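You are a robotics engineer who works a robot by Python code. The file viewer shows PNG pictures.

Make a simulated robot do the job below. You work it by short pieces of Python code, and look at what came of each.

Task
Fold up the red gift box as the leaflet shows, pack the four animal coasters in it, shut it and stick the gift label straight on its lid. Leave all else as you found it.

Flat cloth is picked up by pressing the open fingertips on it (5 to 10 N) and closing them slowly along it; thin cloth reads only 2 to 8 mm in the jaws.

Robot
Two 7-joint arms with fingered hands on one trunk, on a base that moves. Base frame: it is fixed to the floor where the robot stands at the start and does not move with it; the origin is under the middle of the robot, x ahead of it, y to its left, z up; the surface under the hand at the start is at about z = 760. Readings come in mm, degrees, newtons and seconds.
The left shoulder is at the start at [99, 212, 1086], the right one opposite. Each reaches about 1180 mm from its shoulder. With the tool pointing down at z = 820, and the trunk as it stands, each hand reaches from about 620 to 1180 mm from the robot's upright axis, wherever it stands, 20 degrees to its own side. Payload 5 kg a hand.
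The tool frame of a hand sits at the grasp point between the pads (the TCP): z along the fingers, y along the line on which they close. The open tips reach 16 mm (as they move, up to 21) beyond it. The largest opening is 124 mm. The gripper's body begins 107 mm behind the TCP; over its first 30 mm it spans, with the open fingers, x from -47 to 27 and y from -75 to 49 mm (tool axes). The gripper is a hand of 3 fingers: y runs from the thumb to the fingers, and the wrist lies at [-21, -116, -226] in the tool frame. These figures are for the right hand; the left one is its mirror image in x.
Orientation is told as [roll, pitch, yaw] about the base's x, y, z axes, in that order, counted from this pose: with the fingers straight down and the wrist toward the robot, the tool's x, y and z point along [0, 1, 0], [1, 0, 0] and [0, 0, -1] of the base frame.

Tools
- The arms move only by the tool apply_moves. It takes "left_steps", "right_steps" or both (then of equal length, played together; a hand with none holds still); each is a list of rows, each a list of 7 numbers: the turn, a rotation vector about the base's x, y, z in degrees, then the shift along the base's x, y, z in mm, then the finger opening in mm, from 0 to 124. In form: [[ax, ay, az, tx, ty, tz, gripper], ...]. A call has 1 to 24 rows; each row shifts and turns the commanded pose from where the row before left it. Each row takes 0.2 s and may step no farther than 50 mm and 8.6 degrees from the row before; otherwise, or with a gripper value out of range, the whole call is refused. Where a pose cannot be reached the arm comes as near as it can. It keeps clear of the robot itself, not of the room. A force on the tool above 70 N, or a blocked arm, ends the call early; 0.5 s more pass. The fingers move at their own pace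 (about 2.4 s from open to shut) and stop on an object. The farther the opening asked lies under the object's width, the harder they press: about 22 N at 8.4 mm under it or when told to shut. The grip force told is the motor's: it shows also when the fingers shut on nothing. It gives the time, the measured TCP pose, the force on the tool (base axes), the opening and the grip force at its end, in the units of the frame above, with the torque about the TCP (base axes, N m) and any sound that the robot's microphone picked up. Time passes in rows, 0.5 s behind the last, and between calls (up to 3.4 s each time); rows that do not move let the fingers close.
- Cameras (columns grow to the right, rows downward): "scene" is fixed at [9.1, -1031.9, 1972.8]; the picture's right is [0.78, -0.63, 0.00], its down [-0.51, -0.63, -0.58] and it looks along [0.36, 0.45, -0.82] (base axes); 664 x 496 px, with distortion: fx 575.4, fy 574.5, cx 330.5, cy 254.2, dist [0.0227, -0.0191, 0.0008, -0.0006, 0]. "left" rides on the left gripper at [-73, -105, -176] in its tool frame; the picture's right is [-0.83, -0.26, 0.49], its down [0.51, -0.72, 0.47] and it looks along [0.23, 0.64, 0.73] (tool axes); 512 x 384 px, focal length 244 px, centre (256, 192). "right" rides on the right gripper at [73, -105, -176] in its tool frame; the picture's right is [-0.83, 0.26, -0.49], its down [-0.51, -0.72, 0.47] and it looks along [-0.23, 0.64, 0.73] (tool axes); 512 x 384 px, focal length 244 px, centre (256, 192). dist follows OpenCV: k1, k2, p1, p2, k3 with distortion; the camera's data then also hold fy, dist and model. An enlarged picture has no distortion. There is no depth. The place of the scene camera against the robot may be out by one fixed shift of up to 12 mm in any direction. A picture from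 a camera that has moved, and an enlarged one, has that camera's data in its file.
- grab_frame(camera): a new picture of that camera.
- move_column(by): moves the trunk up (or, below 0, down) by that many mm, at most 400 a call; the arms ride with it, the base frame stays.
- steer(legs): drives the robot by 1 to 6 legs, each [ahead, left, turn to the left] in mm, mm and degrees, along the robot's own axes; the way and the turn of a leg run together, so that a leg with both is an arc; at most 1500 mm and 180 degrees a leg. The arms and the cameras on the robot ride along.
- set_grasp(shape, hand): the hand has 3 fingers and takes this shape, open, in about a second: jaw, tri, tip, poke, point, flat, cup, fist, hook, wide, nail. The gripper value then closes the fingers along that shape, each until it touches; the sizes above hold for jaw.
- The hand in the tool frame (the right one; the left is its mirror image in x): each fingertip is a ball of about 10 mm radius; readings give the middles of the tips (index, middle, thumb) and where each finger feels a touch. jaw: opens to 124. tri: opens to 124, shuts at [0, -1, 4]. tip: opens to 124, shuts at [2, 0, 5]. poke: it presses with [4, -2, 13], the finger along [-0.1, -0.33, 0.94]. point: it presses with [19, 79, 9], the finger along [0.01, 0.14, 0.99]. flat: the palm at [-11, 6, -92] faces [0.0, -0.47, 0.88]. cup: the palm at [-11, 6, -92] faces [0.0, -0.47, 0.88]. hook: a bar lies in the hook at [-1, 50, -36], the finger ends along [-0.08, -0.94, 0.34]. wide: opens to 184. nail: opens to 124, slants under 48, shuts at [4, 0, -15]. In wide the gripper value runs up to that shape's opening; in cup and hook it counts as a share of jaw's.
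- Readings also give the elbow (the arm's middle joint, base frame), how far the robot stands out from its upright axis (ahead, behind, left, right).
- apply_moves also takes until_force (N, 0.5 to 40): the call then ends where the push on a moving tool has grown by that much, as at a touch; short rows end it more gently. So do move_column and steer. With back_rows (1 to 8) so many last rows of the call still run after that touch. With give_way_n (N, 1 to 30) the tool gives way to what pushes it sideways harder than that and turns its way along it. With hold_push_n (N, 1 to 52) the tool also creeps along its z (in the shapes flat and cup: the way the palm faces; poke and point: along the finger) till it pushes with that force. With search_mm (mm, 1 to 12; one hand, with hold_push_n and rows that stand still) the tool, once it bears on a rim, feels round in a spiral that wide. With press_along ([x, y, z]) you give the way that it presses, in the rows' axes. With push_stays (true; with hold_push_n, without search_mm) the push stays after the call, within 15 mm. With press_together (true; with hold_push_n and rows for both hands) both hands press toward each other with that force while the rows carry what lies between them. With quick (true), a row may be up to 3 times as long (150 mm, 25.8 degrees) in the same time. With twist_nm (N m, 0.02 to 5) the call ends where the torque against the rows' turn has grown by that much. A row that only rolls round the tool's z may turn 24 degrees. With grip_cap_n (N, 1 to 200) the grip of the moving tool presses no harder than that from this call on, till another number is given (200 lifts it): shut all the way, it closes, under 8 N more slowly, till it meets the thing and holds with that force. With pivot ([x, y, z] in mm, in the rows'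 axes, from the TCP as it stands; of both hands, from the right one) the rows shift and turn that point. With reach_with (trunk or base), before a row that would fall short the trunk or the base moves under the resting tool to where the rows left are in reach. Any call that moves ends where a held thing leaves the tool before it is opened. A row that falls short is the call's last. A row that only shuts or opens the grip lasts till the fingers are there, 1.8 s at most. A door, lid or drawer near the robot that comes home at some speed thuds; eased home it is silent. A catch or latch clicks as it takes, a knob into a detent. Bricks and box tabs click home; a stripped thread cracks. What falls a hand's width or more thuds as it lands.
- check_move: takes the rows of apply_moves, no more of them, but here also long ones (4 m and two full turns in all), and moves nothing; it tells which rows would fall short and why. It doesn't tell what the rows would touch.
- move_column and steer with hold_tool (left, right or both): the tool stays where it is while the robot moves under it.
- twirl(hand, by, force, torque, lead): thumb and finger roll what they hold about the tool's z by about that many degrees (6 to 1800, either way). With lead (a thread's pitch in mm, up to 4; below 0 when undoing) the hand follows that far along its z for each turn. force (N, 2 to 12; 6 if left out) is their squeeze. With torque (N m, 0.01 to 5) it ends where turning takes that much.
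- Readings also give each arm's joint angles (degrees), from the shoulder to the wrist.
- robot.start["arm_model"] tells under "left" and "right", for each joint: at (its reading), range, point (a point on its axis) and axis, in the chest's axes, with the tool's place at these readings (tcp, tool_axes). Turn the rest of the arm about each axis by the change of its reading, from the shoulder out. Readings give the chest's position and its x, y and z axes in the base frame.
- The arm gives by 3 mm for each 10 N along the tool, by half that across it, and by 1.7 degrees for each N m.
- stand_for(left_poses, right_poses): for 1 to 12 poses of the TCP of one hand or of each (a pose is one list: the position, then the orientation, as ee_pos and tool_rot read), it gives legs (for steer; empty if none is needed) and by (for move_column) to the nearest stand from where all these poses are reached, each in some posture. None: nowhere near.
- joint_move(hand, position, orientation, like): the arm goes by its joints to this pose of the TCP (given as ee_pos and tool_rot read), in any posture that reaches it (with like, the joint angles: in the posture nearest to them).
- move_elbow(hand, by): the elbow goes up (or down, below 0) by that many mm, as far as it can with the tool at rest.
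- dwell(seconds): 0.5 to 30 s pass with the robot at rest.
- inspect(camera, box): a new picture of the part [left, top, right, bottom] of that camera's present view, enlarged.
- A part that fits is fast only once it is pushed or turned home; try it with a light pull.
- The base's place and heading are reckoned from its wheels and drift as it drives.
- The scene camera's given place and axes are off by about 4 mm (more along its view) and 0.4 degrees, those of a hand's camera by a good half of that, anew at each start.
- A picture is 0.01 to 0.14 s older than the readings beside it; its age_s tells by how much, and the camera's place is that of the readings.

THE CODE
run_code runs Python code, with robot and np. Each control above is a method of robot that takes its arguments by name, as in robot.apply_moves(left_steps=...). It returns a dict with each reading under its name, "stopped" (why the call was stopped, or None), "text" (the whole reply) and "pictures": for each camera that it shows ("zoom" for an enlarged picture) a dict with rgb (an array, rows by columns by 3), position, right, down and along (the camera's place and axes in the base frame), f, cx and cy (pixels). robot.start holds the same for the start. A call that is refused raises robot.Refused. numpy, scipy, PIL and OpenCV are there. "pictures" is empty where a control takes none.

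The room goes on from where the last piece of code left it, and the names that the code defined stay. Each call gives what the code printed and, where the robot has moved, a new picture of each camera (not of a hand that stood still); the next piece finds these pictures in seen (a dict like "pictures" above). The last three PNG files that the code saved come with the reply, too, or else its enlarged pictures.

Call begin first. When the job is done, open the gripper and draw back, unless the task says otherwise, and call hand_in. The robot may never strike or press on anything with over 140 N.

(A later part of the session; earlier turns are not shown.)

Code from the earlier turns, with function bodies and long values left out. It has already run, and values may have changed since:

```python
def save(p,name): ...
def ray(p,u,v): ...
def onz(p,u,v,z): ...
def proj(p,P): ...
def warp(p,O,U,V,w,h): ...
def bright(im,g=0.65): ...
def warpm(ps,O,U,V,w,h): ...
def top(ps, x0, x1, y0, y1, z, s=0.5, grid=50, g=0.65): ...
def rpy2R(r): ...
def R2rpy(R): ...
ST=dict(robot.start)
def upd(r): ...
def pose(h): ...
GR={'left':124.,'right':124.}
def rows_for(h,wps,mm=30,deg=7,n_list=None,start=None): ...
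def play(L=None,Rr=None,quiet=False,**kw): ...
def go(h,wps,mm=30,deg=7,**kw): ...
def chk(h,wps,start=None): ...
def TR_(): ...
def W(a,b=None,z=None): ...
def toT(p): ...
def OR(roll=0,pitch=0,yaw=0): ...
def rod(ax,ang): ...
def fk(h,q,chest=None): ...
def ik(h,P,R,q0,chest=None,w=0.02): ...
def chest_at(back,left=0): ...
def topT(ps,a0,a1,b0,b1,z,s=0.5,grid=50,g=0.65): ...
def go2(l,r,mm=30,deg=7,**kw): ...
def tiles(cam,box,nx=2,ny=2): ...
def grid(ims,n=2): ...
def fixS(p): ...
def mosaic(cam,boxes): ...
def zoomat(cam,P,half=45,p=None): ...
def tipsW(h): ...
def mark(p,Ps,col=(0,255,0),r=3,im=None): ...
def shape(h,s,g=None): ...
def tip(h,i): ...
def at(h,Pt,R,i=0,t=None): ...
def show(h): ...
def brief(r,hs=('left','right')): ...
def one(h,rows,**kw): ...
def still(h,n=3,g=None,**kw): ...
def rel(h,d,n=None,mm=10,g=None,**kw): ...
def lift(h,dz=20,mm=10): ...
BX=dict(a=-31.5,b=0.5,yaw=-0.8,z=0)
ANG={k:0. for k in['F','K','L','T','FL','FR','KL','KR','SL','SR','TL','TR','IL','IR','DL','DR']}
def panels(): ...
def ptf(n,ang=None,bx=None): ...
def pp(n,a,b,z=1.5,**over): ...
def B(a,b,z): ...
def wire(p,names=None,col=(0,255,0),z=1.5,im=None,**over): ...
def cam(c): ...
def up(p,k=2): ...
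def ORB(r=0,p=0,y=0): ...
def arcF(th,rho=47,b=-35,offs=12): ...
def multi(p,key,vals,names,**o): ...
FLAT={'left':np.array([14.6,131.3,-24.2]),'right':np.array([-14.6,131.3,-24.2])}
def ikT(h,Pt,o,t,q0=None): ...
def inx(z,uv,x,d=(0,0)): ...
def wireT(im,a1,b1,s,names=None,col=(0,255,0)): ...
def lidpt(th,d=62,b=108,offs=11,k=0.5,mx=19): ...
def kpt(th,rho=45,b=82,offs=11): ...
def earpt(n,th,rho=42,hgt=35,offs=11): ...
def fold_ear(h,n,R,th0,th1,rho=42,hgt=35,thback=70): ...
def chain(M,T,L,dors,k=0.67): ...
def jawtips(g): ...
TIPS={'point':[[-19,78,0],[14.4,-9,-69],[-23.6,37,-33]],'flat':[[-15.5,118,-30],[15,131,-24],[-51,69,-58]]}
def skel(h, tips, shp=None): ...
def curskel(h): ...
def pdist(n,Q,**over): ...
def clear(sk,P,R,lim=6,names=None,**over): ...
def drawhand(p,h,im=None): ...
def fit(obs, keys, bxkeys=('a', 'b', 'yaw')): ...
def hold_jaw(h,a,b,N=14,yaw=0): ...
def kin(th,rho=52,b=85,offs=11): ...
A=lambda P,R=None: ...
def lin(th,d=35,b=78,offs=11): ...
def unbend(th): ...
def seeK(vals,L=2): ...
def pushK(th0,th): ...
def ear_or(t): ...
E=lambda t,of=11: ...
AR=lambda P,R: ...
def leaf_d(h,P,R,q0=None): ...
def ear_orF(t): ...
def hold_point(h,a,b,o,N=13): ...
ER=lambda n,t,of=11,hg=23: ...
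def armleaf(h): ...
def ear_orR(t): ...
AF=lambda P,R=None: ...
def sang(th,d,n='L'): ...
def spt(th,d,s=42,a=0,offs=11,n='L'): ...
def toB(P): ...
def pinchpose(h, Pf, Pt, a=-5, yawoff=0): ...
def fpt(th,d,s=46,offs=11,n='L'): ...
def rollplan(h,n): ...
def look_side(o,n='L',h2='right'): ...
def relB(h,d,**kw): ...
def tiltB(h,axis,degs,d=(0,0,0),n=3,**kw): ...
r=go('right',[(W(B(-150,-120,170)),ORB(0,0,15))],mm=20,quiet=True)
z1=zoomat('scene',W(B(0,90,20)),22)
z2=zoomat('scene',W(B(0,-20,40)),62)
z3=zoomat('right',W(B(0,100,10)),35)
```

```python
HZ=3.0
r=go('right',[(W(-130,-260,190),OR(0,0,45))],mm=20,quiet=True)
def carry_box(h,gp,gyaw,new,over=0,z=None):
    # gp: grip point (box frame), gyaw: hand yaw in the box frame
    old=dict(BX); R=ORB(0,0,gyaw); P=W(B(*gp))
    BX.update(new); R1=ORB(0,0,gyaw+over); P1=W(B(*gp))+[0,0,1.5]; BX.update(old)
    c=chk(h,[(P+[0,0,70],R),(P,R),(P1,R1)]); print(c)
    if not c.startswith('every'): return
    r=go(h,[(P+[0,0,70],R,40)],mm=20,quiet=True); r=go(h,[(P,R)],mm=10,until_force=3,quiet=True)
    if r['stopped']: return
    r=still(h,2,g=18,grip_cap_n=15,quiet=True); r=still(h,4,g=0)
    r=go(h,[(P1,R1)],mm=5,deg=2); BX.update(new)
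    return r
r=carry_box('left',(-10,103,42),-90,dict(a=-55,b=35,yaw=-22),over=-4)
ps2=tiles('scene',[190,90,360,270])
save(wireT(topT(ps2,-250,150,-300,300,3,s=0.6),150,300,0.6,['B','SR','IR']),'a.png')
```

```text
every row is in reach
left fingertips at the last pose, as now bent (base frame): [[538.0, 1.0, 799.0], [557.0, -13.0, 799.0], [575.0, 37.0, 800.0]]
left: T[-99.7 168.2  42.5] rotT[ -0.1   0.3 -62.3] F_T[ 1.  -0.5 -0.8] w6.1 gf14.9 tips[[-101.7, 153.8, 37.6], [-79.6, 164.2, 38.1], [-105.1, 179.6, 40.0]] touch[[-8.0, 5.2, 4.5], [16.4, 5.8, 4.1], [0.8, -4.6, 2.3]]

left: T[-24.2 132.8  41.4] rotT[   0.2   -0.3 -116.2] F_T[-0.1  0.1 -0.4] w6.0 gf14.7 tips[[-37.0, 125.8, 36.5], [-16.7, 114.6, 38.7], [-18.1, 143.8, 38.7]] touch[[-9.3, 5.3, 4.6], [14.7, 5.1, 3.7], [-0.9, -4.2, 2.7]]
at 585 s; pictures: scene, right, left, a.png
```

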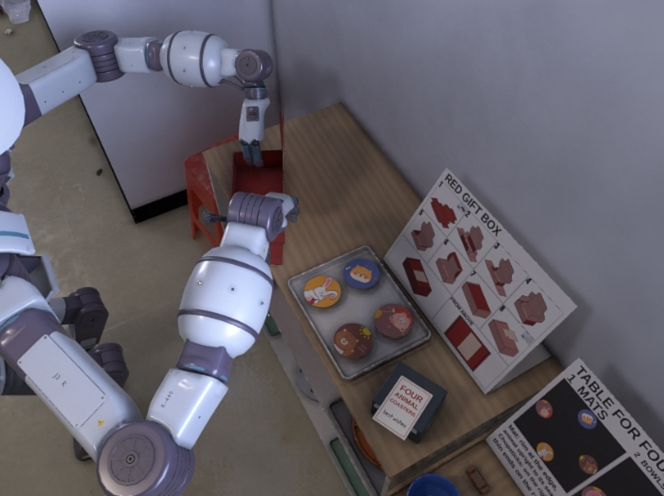

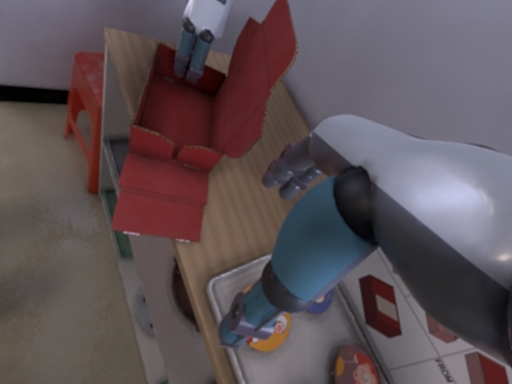

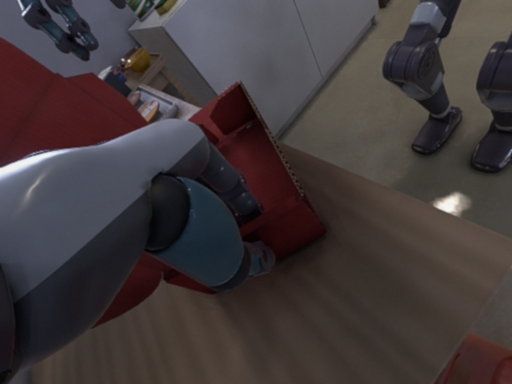

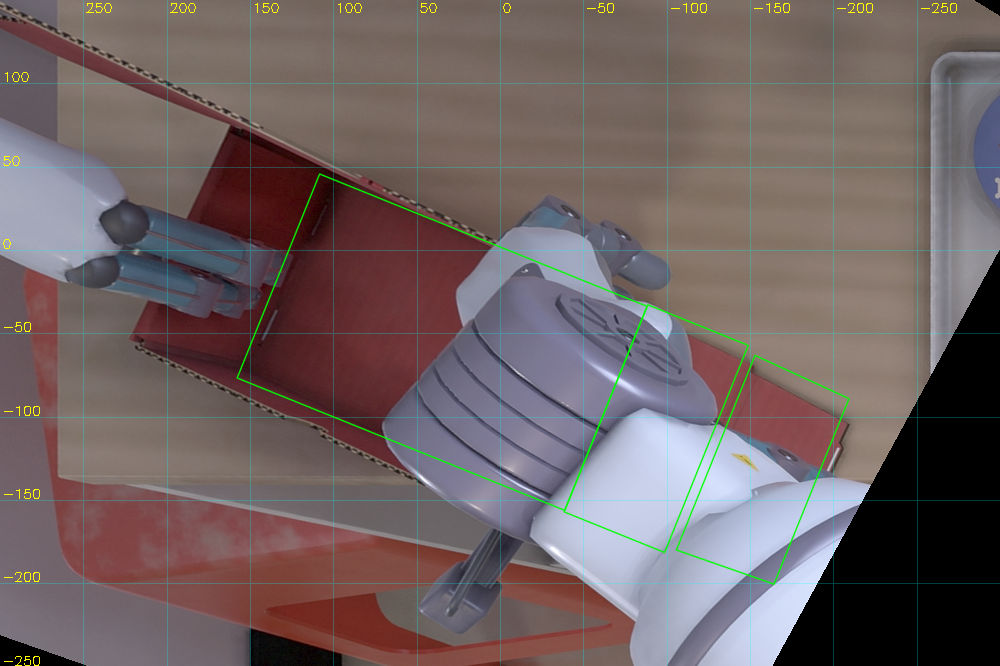

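```python
r=still('left',5,g=35,quiet=True)
BX.update(a=-58.5,b=37,yaw=-24.5)
lift('left',90,mm=12)
RL=ORB(0,-15,0)
r=go('left',[(W(B(-80,110,160)),ORB(0,-5,-45),124),(at('left',B(-15,13,125),RL),RL,124)],mm=20,quiet=True)
pR=up(cam('right')); pLc=up(cam('left'))
save(wire(pR),'a.png'); save(wire(pLc),'b.png'); print(ST['left_fingertips'],ST['left_joint angles'])
```

```text
[[-8.8, 71.2, 4.7], [15.5, 71.1, 5.2], [0.4, -73.4, 1.9]] [112.9, 52.3, -76.9, 132.0, 42.2, -67.2, 60.0]
at 595 s; pictures: scene, left, a.png, b.png
```

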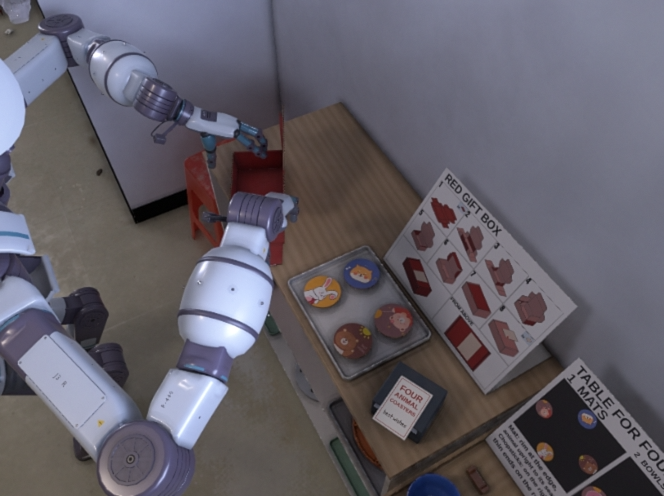

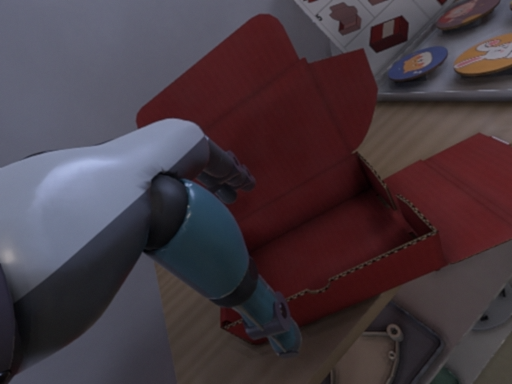

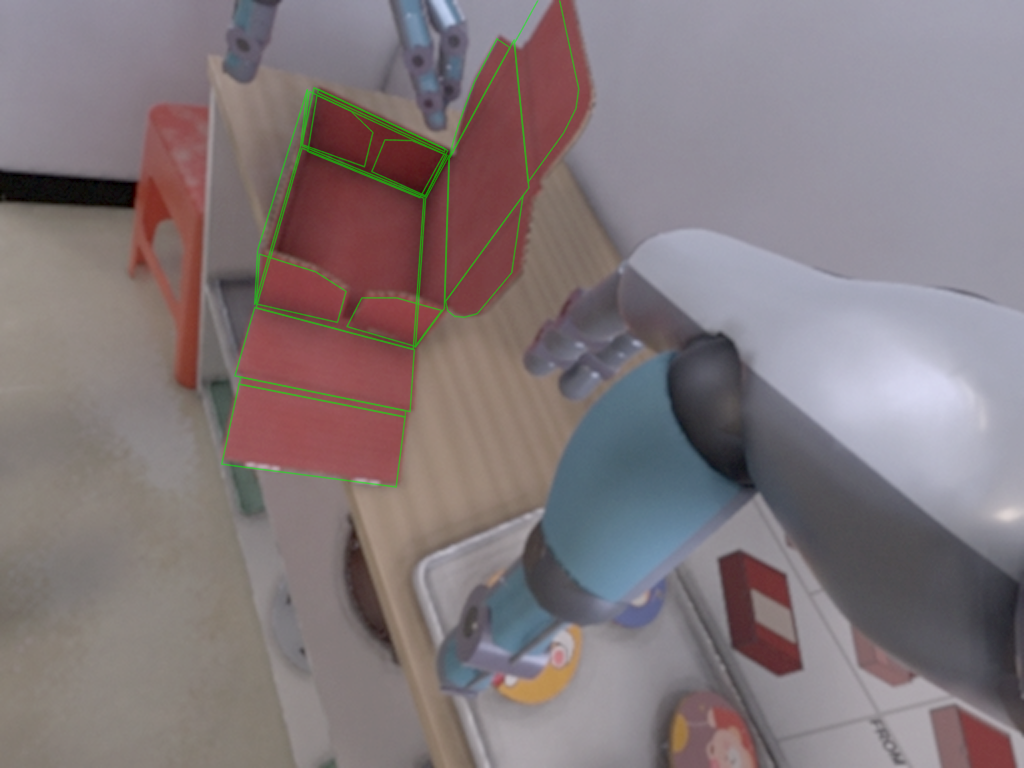

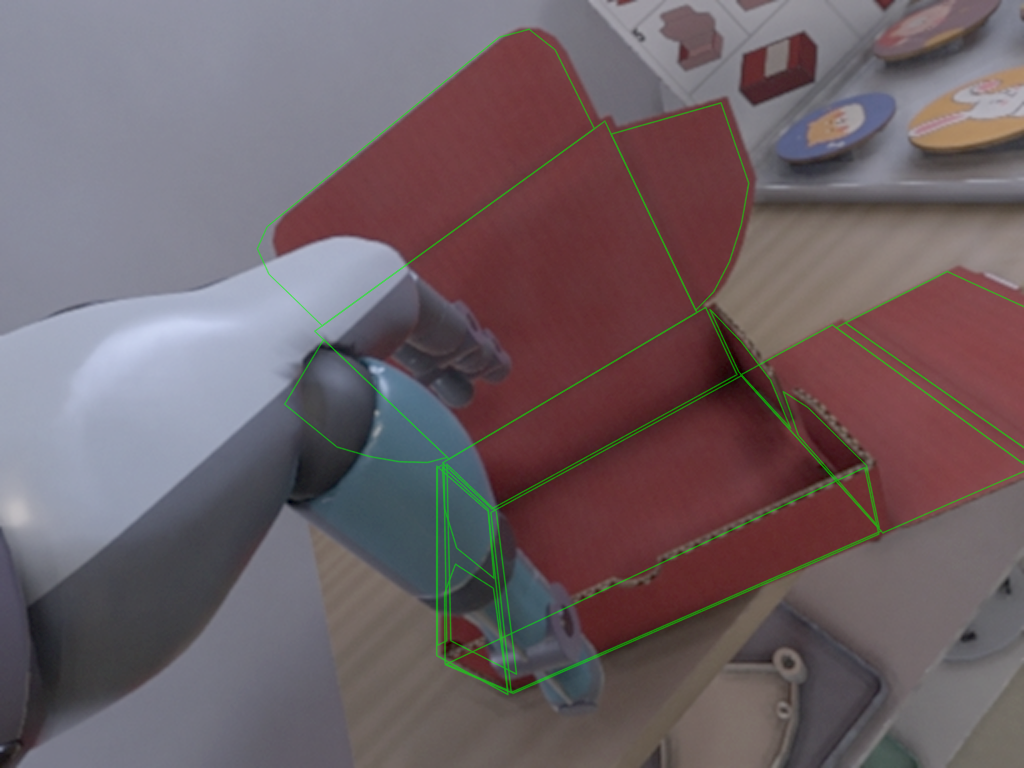

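```python
BX.update(a=-58,b=36.5,yaw=-24.5)
r=hold_jaw('left',-15,25)
shape('right','flat',124); still('right',4,quiet=True)
SKFR=skel('right',TIPS['flat']); tfr=FLAT['right']
RR=ORB(0,-10,90)
AFR=lambda P,R=None:(at('right',P,RR if R is None else R,t=tfr),RR if R is None else R)
sR=lambda th,d,**k: spt(th,d,n='R',**k)
wp=[AFR(B(-20,-300,80)),AFR(B(-20,-285,-38)),AFR(B(-20,-224,-38)),AFR(B(-20,-224,15))]
arc=[AFR(sR(th,d,a=aa)) for th,d,aa in((15,5,-15),(30,10,-8),(45,13,0),(60,14,0),(75,14,0),(90,14,0))]
print(chk('right',wp+arc))
for w in wp: print(clear(SKFR,*w,10),leaf_d('right',*w))
```

```text
left: T[-126.2   89.2   -1.4] rotT[  0.3 -15.3 -24.9] F_T[0.2 0.4 1.1] w120.2 gf0.1 tips[[-66.5, 51.8, 12.8], [-54.8, 73.7, 13.8], [-189.8, 119.1, -22.6]] touch[None, [12.2, 74.8, 16.4], None]
stopped in row 8 (left hand): the force on the tool changed by as much as was asked; the commanded pose now lies on the row's line, as far along as the tool got
left: T[-126.9   89.9   -4.5] rotT[  0.5 -16.9 -24.9] F_T[-3.7  3.6 14.5] w118.8 gf0.0 tips[[-67.4, 52.7, 13.0], [-56.0, 73.4, 12.8], [-189.9, 119.6, -27.7]] touch[None, [12.3, 75.6, 15.2], None]

right flat [[15.7, 117.9, -29.2], [-14.7, 131.0, -24.5], [51.5, 69.1, -58.7]]
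every row is in reach
right fingertips at the last pose, as now bent (base frame): [[421.0, -148.0, 881.0], [454.0, -154.0, 877.0], [362.0, -171.0, 900.0]]
{} (0, 16, 448, array([-310., -484.,  235.]), array([-692., -675.,  353.]))
{} (0, 21, 399, array([-304., -471.,  117.]), array([-640., -676.,  320.]))
{} (0, 19, 375, array([-278., -415.,  117.]), array([-614., -669.,  257.]))
{'mid3-IR': 2, 'idx3-IR': 6} (0, 17, 392, array([-278., -415.,  170.]), array([-624., -672.,  276.]))
at 609 s; pictures: scene, right, left
```

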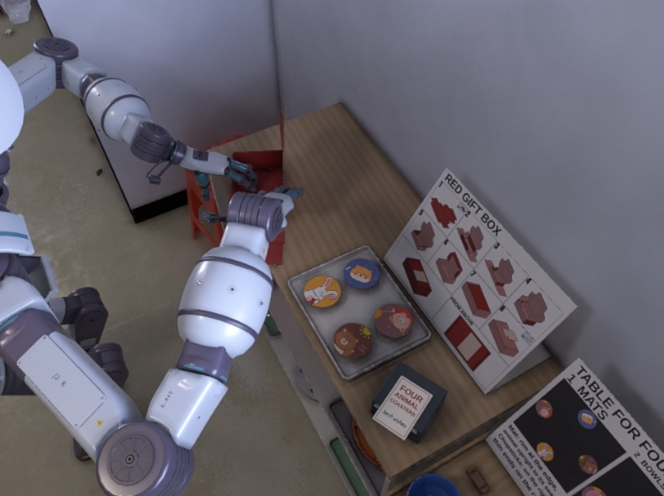

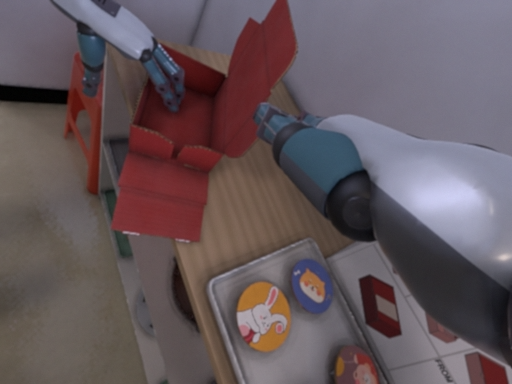

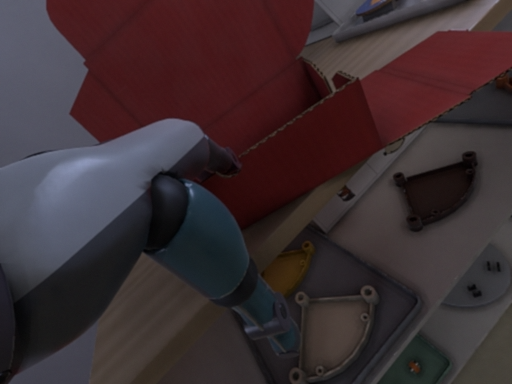

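```python
def camfrom(h,P,R):
    s=1 if h=='right' else -1
    return dict(position=P+R@np.array([73*s,-105,-176.]),right=R@np.array([-0.83,0.26*s,-0.49*s]),down=R@np.array([-0.51*s,-0.72,0.47]),along=R@np.array([-0.23*s,0.64,0.73]),f=244.4,cx=256,cy=192)
c=camfrom('left',W(-24.2,132.8,41.4),OR(0.2,-0.3,-116.2))
print([toT(onz(c,*px,0)) for px in((277,138),(378,20))])
```

```text
[array([-486.3, -800.7, -760. ]), array([-1470.7,  -771.5,  -760. ])]
at 609 s; pictures: none, as the robot has not moved
```

```python
def onb(c,u,v,b):
    o,d=ray(c,u,v); o=toT(o); d=d@TR_(); return o+d*(b-o[1])/d[1]
print([onb(c,*px,-795) for px in((180,8),(168,15),(277,138))])
print(onb(c,128,28,-1300))
print('elbow now',toT(ST['right_elbow']),ST['right_joint angles'])
c2=camfrom('right',np.array([105.1,-654.7,1002.3]),rpy2R([0.1,-0.1,-9.7]))
print([toT(onz(c2,*px,z)) for px,z in(((278,322),900),((278,322),1000),((168,335),0),((425,384),900))])
```

```text
[array([-458.2, -795. ,   22.8]), array([-405.4, -795. ,   35.1]), array([-484. , -795. , -754.8])]
[ -370.1 -1300.     32.4]
elbow now [-516.2 -652.4  327.9] [123.4, 76.3, -75.2, 122.6, 94.0, -63.7, 2.8]
[array([-372.1, -704.8,  140. ]), array([-402.9, -643.8,  240. ]), array([-328.6, -760.6, -760. ]), array([-359.8, -973.4,  140. ])]
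at 609 s; pictures: none, as the robot has not moved
```

```python
r=go('right',wp[:2],mm=20,quiet=True)
r=go('right',wp[2:3],mm=8,until_force=3)
if not r['stopped']:
    r=go('right',wp[3:4]+arc,mm=6,until_force=5)
save(look_side(sang(90,14,'R'),'R','left'),'a.png')
```

```text
right: T[-233.  -268.9  -84.5] rotT[ -0.2 -10.   65.5] F_T[-0.2  0.7  0.8] w118.9 gf0.0 tips[[-201.4, -161.3, -35.3], [-168.0, -161.4, -37.6], [-256.1, -194.8, -14.9]] touchNone

right: T[-162.1 -156.7   72.3] rotT[  0.3 -10.2  65.4] F_T[-0.8 -1.1 -0.1] w118.9 gf0.1 tips[[-130.1, -49.4, 122.0], [-96.1, -49.1, 119.0], [-184.6, -83.0, 142.6]] touch[None, [-18.5, 143.3, -22.6], None]
at 629 s; pictures: scene, right, a.png
```

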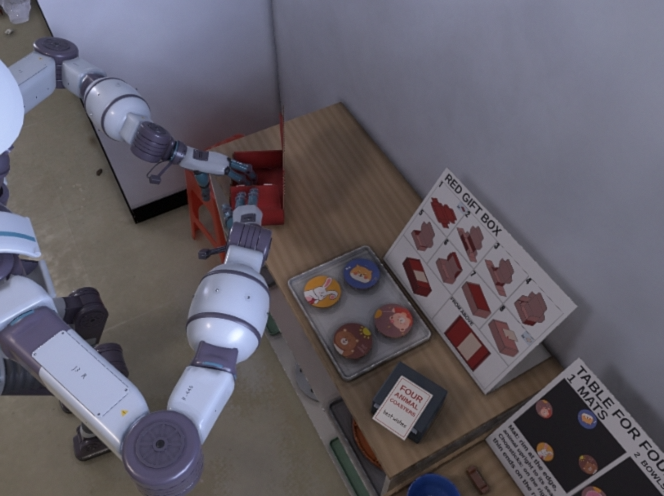

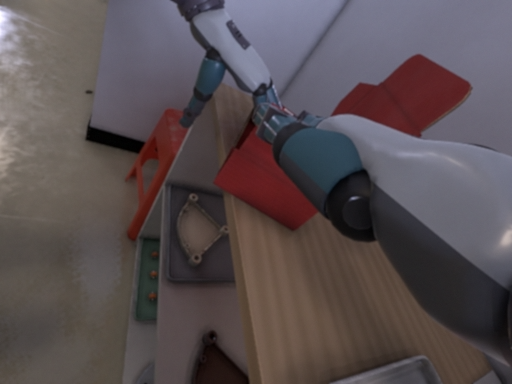

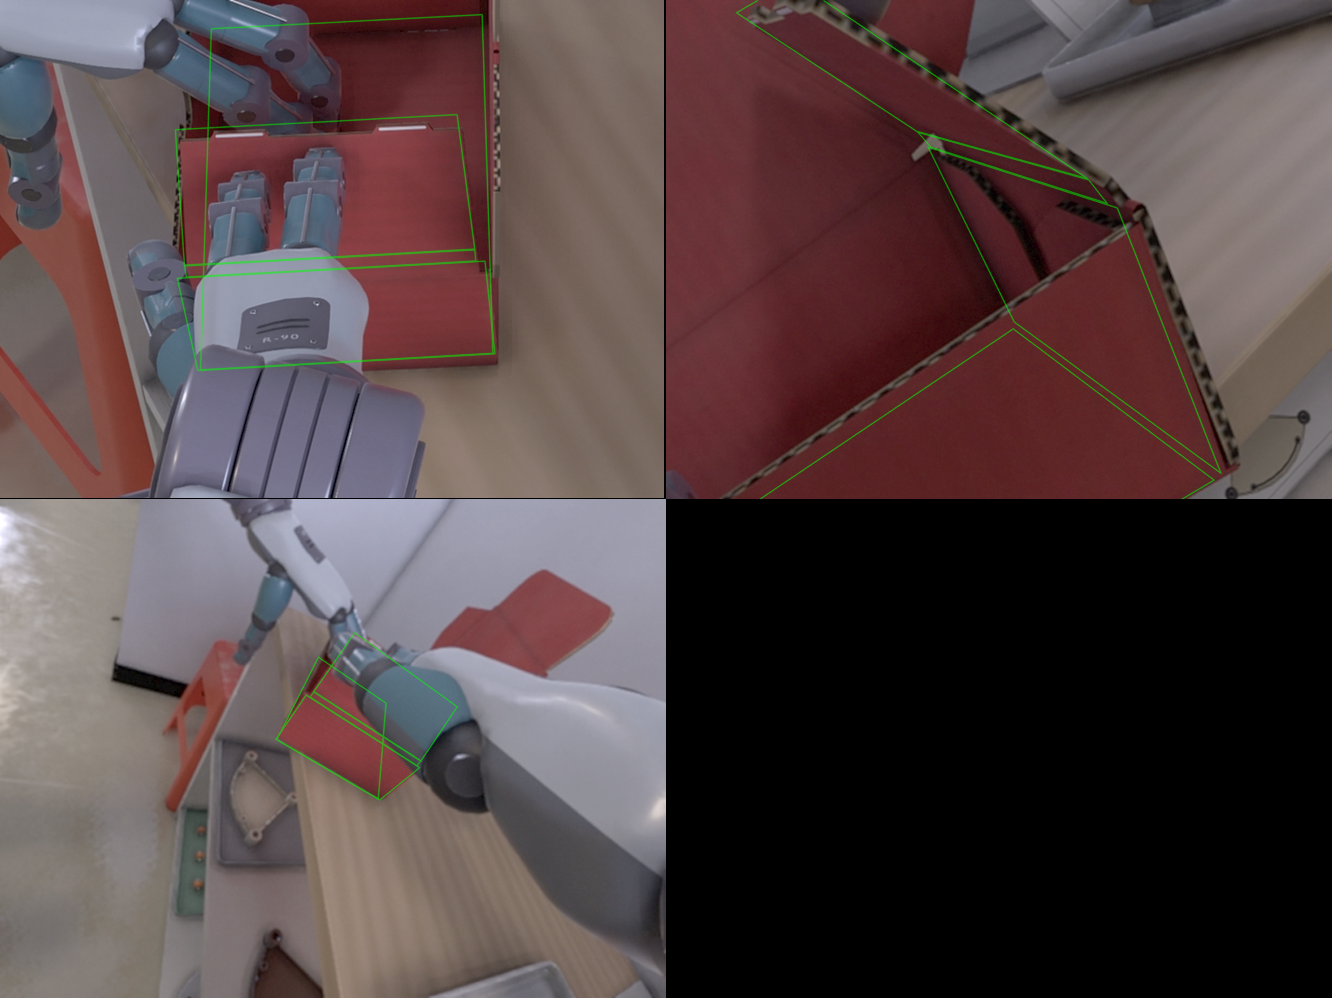

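```python
BX.update(a=-58.6,b=35.2)
R2=ORB(0,5,90)
r=go('right',[AFR(sR(90,24,s=44),ORB(0,-5,90)),AFR(sR(90,34,s=44),ORB(0,0,90)),AFR(sR(90,44,s=44),R2),AFR(sR(90,52,s=44),ORB(0,10,90))],mm=5,until_force=6)
if not r['stopped']:
    r=go('right',[AFR(sR(90,40,s=44),R2),AFR(B(0,-100,128),ORB(0,0,90)),AFR(B(0,-160,138),ORB(0,0,90)),AFR(B(0,-200,140),ORB(0,0,90))],mm=8)
shape('right','jaw',60); still('right',3,quiet=True)
ANG.update(sang(65,27,'R'))
save(look_side({},'R','left'),'a.png')
def rollplan(h,n):
    pl=[]
    for th,d,of,Pt,g in((65,27,30,None,60),(65,27,11,None,60),(78,27,11,None,60),(90,30,11,None,60),(90,38,11,(123.5,53),54),(90,45,11,(119.5,47),50.5),(90,54,11,(118.5,44),47),(90,63,11,(118.5,40),None),(90,72,11,(118.5,35),None),(90,80,11,(118.5,29),None)):
        Pf=fpt(th,d,46,of,n)
        if Pt is None: Pt=Pf+80.5*np.array([np.cos(np.radians(33)),-np.sin(np.radians(33))])
        w=pinchpose(h,Pf,Pt); pl.append((th,d,Pf,np.array(Pt),(w[0],w[1],g or w[2])))
    return pl
PL=rollplan('right','R')
for th,d,Pf,Pt,w in PL: print(th,d,Pf,Pt,w[2],clear(skel('right',jawtips(w[2])),w[0],w[1],4,**sang(th,d,'R')))
WP=[w for *_,w in PL]; print(chk('right',[w[:2] for w in WP]))
```

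```text
right: T[-152.3 -130.6   71.3] rotT[-0.1  9.8 65.6] F_T[0.2 0.7 2.6] w118.9 gf0.0 tips[[-116.6, -13.8, 80.0], [-84.9, -19.0, 69.3], [-167.0, -38.2, 117.3]] touch[None, [-15.1, 127.8, -11.0], None]

right: T[-211.9 -262.   113. ] rotT[-0.2  0.4 65.5] F_T[ 0.3 -0.6 -0.1] w118.9 gf0.0 tips[[-177.3, -148.0, 141.3], [-144.5, -148.9, 136.1], [-230.2, -177.3, 171.0]] touchNone

right jaw [[8.1, 40.3, 4.7], [-15.8, 39.8, 4.4], [-0.3, -40.7, 4.2]]
65 27 [138.5 123.4] [206.   79.6] 60 {}
65 27 [121.9 114.2] [189.4  70.4] 60 {'mid3-IR': -1, 'idx3-IR': 0}
78 27 [ 96.5 114.9] [164.   71.1] 60 {'mid3-IR': -1, 'idx3-IR': 0}
90 30 [ 69.4 107. ] [136.9  63.2] 60 {'idx3-IR': -1, 'mid3-IR': 0}
90 38 [60.7 96. ] [123.5  53. ] 54 {'idx3-IR': -1, 'mid3-IR': -1}
90 45 [55.8 84.7] [119.5  47. ] 50.5 {'idx3-IR': -1, 'mid3-IR': -1, 'thb3-SR': 0, 'thb3-FR': 2}
90 54 [53.5 69.2] [118.5  44. ] 47 {'thb3-SR': -1, 'idx3-IR': -1, 'mid3-IR': -1, 'thb3-FR': 1}
90 63 [56.1 53.8] [118.5  40. ] 43.4 {'idx3-IR': -1, 'thb3-SR': 0, 'mid3-IR': 0, 'thb3-FR': 2}
90 72 [63.1 40. ] [118.5  35. ] 35.1 {'thb3-SR': -1, 'idx3-IR': -1, 'mid3-IR': 0, 'thb3-FR': 2}
90 80 [72.6 30.1] [118.5  29. ] 25.4 {'thb3-SR': -1, 'idx3-IR': 0, 'mid3-IR': 0, 'thb3-FR': 1}
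every row is in reach
right fingertips at the last pose, as now bent (base frame): [[469.0, -113.0, 791.0], [488.0, -127.0, 791.0], [429.0, -184.0, 790.0]]
at 644 s; pictures: scene, right, a.png
```

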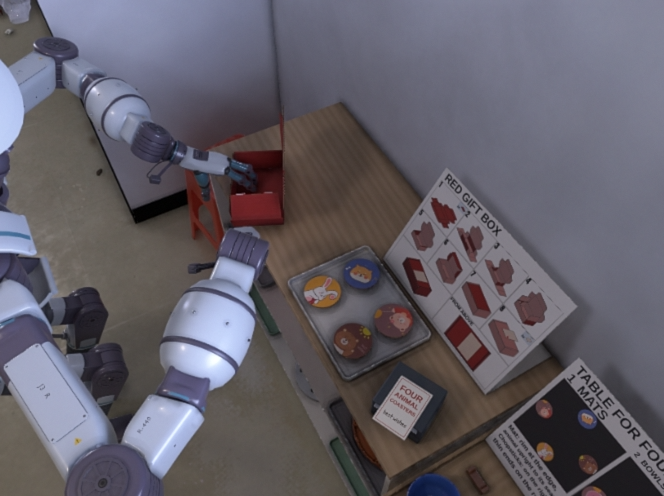

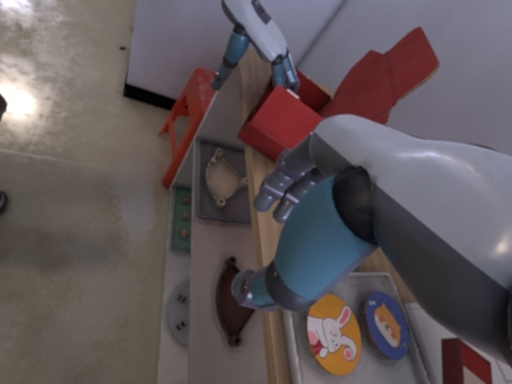

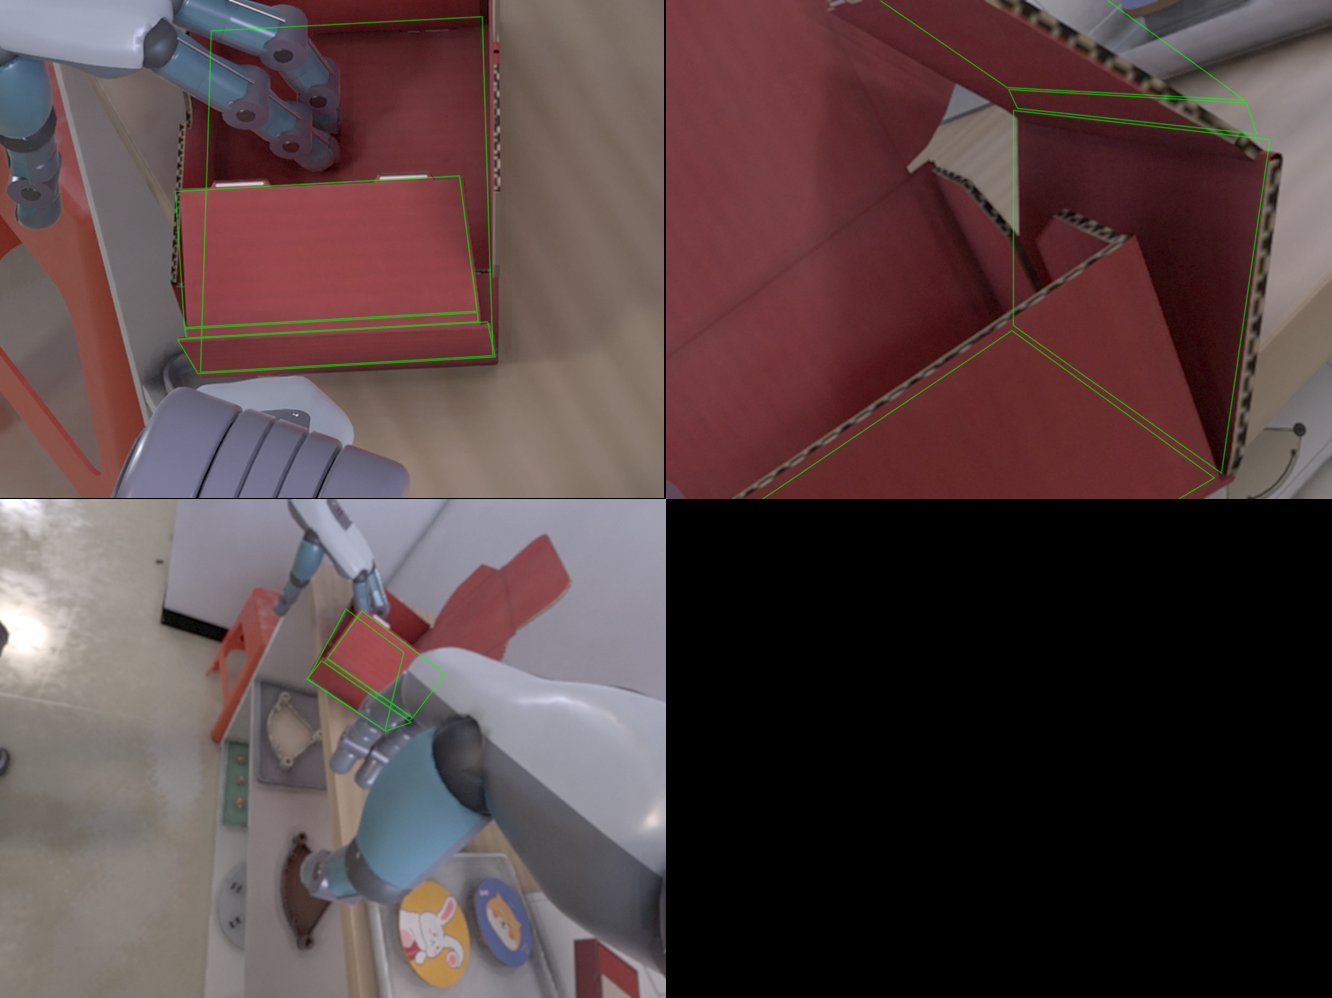

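```python
r=go('right',WP[:1],mm=12,quiet=True,grip_cap_n=200)
r=go('right',WP[1:7],mm=5,deg=3,until_force=7)
a0=look_side(sang(90,54,'R'),'R','left')
if not r['stopped']:
    r=go('right',WP[7:10],mm=4,deg=2.5,until_force=9)
save(a0,'a.png'); save(look_side(sang(90,80,'R'),'R','left'),'b.png')
```

```text
right: T[-101.   -42.3   69. ] rotT[  0.1 -29.   65.5] F_T[-4.  -4.2  1. ] w50.3 gf5.0 tips[[-95.7, -12.3, 79.8], [-73.5, -21.0, 81.1], [-113.7, -70.6, 48.4]] touch[None, [-16.9, 30.7, 15.9], [-1.3, -29.9, 8.0]]
stopped in row 24 (right hand): the force on the tool changed by as much as was asked; the commanded pose now lies on the row's line, as far along as the tool got
at 657 s; pictures: scene, right, a.png, b.png
```

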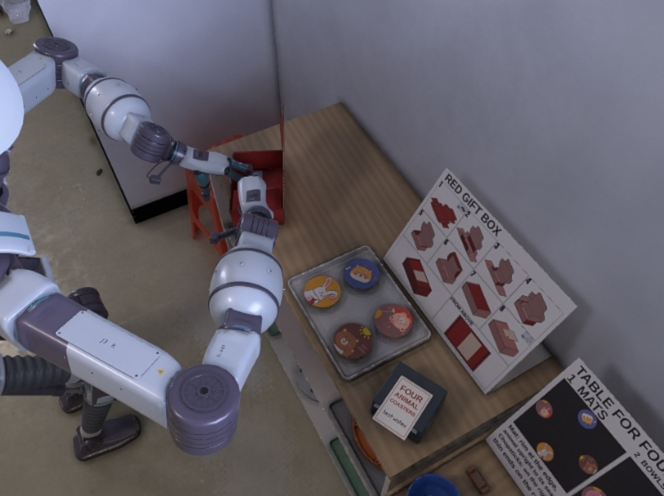

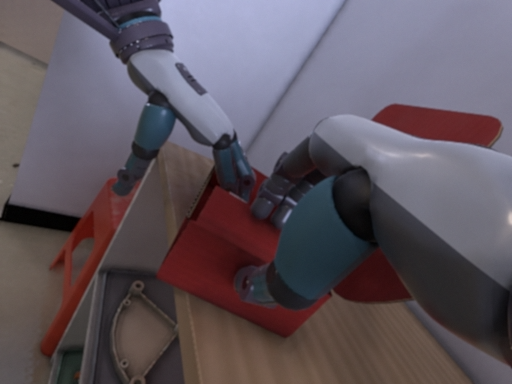

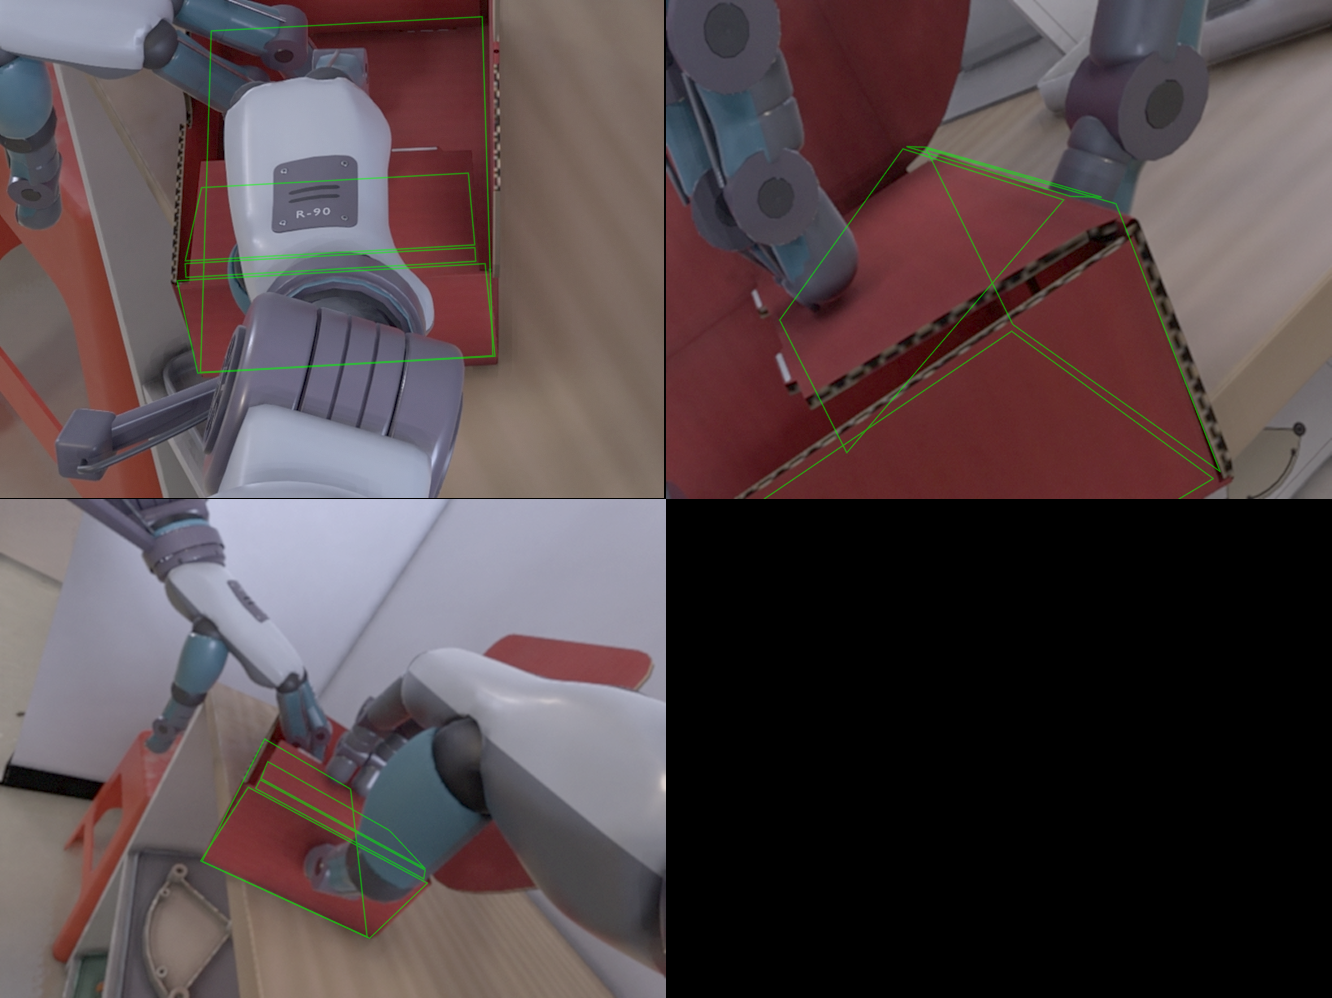

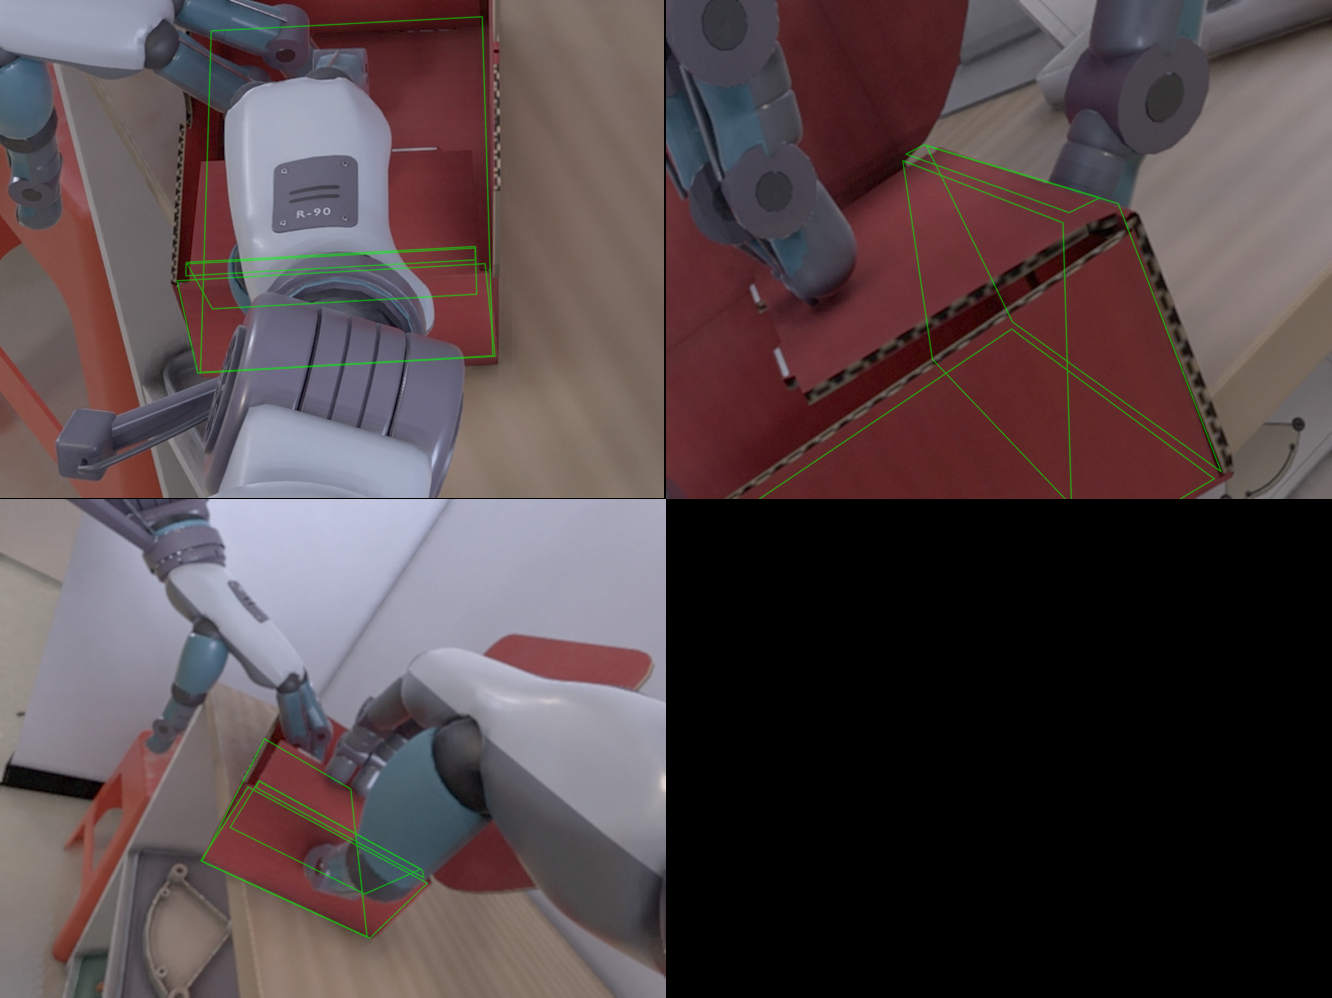

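```python
q=B(0,-1.8,0); BX.update(a=q[0],b=q[1])
PL=rollplan('right','R'); WP=[w for *_,w in PL]
r=go('right',WP[6:8],mm=4,deg=2.5,until_force=9)
if not r['stopped']: r=go('right',WP[8:10],mm=4,deg=2.5,until_force=9)
save(look_side(sang(90,80,'R'),'R','left'),'b.png')
```

```text
right: T[-99.1 -43.4  52.9] rotT[  0.  -13.   65.6] F_T[-2.7 -1.4  3.7] w45.3 gf5.0 tips[[-94.3, -13.5, 55.3], [-72.3, -21.3, 55.6], [-112.8, -73.7, 42.2]] touch[None, [-16.0, 27.3, 15.4], [-0.4, -25.8, 4.8]]

right: T[-103.   -49.    33.7] rotT[-0.1 -1.4 65.4] F_T[ 0.3 -0.   1.9] w32.3 gf8.3 tips[[-100.4, -24.7, 30.5], [-78.2, -33.9, 29.1], [-114.1, -71.3, 29.8]] touch[[8.0, 16.7, 7.9], [-15.6, 16.1, 9.4], [-0.5, -15.3, 2.5]]
at 664 s; pictures: scene, right, b.png
```

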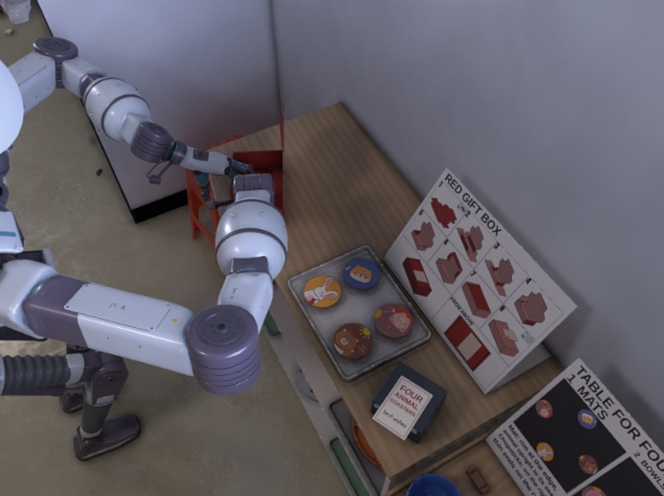

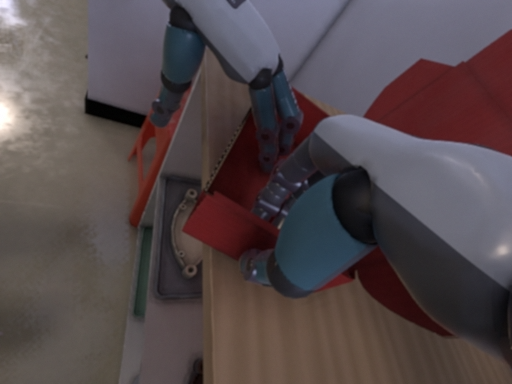

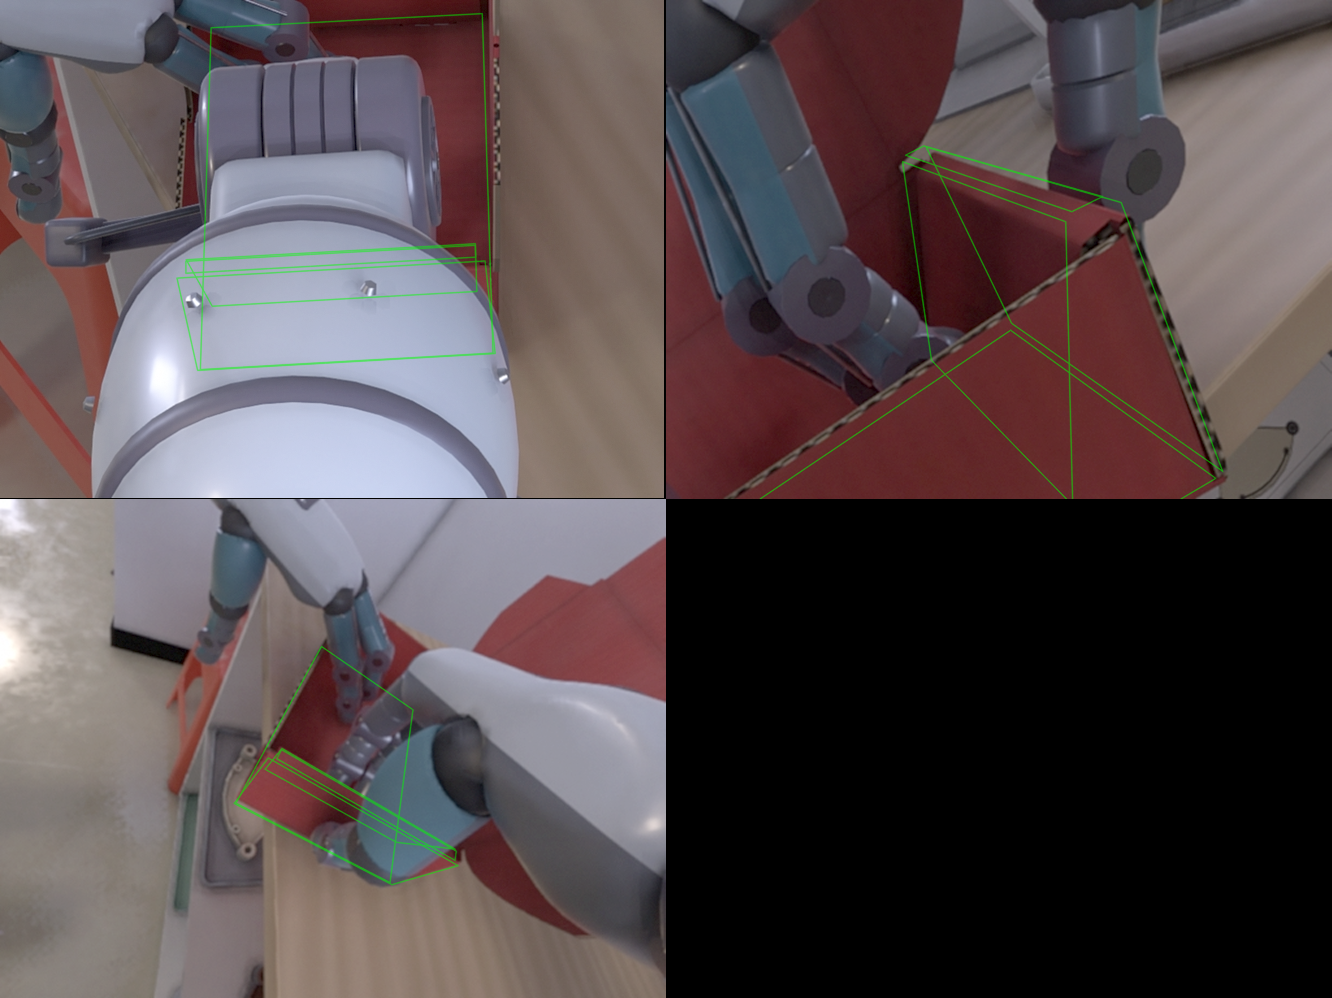

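```python
r=relB('right',[0,-4,0.5],n=3,g=0); r=still('right',3)
for i in range(5):
    if r['right_gripper_width']<13: break
    Rb,_=ptf('B'); Fb=(np.array(r['right_force'])@TR_())@Rb
    r=tiltB('right',[1,0,0],2.0,(0,float(np.clip(Fb[1]*0.2,-1.5,1.5))-1,float(np.clip(Fb[2]*0.3,-1,1.5))+0.3))
print(r['right_gripper_width'])
```

```text
right: T[-104.6  -53.8   32.2] rotT[-0.  -1.4 65.4] F_T[-1.4 -0.8 -0.9] w21.1 gf21.7 tips[[-105.1, -35.2, 28.7], [-83.3, -44.2, 28.0], [-112.9, -72.8, 29.0]] touch[[8.5, 10.0, 5.5], [-15.8, 9.2, 6.5], [-0.1, -11.9, 3.3]]

right: T[-104.5  -53.8   32.3] rotT[ 0.  -1.5 65.4] F_T[-1.7 -1.3 -0.3] w20.8 gf22.1 tips[[-105.0, -35.3, 28.8], [-83.2, -44.2, 28.2], [-112.8, -72.9, 29.1]] touch[[7.7, 9.9, 5.8], [-16.5, 9.9, 6.1], [-0.1, -11.6, 2.6]]

right: T[-105.2  -55.1   33.3] rotT[-0.3 -3.3 65.6] F_T[0.9 2.5 0.4] w20.3 gf21.4 tips[[-105.7, -36.4, 30.3], [-83.8, -45.3, 29.8], [-112.8, -72.5, 30.1]] touch[[7.9, 10.6, 5.4], [-15.9, 9.9, 5.8], [-0.3, -11.4, 2.5]]

right: T[-105.2  -56.1   32. ] rotT[-0.  -5.1 65.4] F_T[-1.3  0.7  0.4] w20.2 gf21.6 tips[[-105.7, -37.3, 29.6], [-83.8, -46.3, 29.0], [-112.6, -72.0, 28.3]] touch[[8.9, 9.5, 5.3], [-16.1, 10.5, 4.7], [0.9, -10.4, 3.4]]

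right: T[-104.7  -56.7   32. ] rotT[-0.2 -7.1 65.6] F_T[-0.   0.8 -0.1] w16.6 gf22.1 tips[[-104.9, -39.2, 30.0], [-84.6, -47.5, 30.2], [-111.5, -72.1, 27.6]] touch[[8.1, 8.9, 5.0], [-14.5, 8.2, 5.5], [0.3, -7.8, 3.2]]

right: T[-107.6  -58.4   34.3] rotT[-0.2 -9.2 65.6] F_T[ 0.2 -3.1 -0.1] w12.7 gf21.9 tips[[-109.4, -43.2, 32.3], [-87.1, -52.6, 32.4], [-113.8, -70.3, 29.3]] touch[[8.0, 6.2, 4.1], [-16.3, 6.0, 4.0], [-0.9, -8.6, 3.6]]

12.7
at 673 s; pictures: scene, right
```

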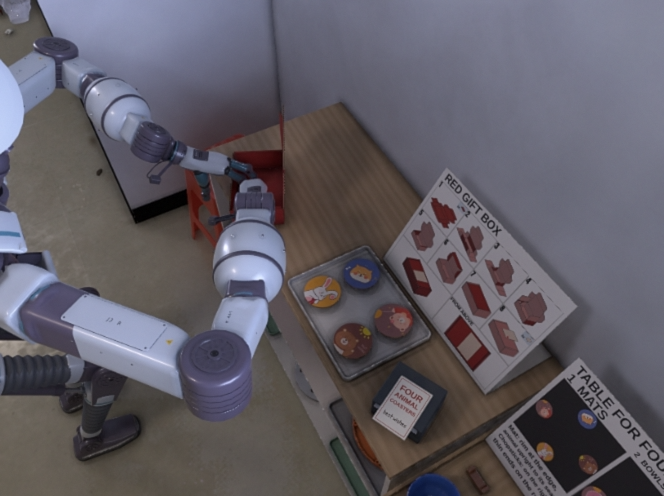

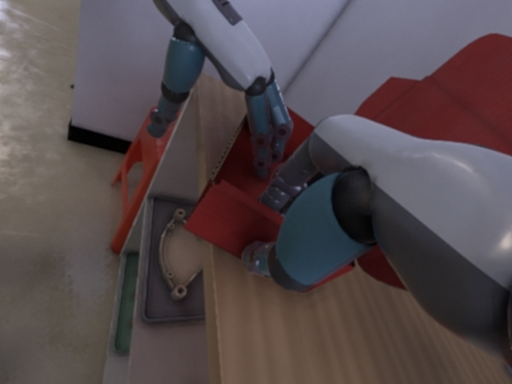

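```python
for i in range(4):
    if r['right_gripper_width']<10: break
    Rb,_=ptf('B'); Fb=(np.array(r['right_force'])@TR_())@Rb
    r=tiltB('right',[1,0,0],1.0,(0,float(np.clip(Fb[1]*0.2,-1.5,1.5))-0.7,float(np.clip(Fb[2]*0.3,-1,1.5))))
print(r['right_gripper_width'])
```

```text
right: T[-107.   -59.4   34.5] rotT[ -0.2 -10.   65.5] F_T[-0.4 -3.3  0. ] w9.8 gf21.7 tips[[-109.4, -46.6, 32.7], [-88.9, -54.4, 31.9], [-112.5, -71.5, 30.0]] touch[[7.4, 3.9, 2.7], [-16.0, 3.7, 2.0], [0.2, -6.4, 3.6]]

9.8
at 676 s; pictures: scene
```

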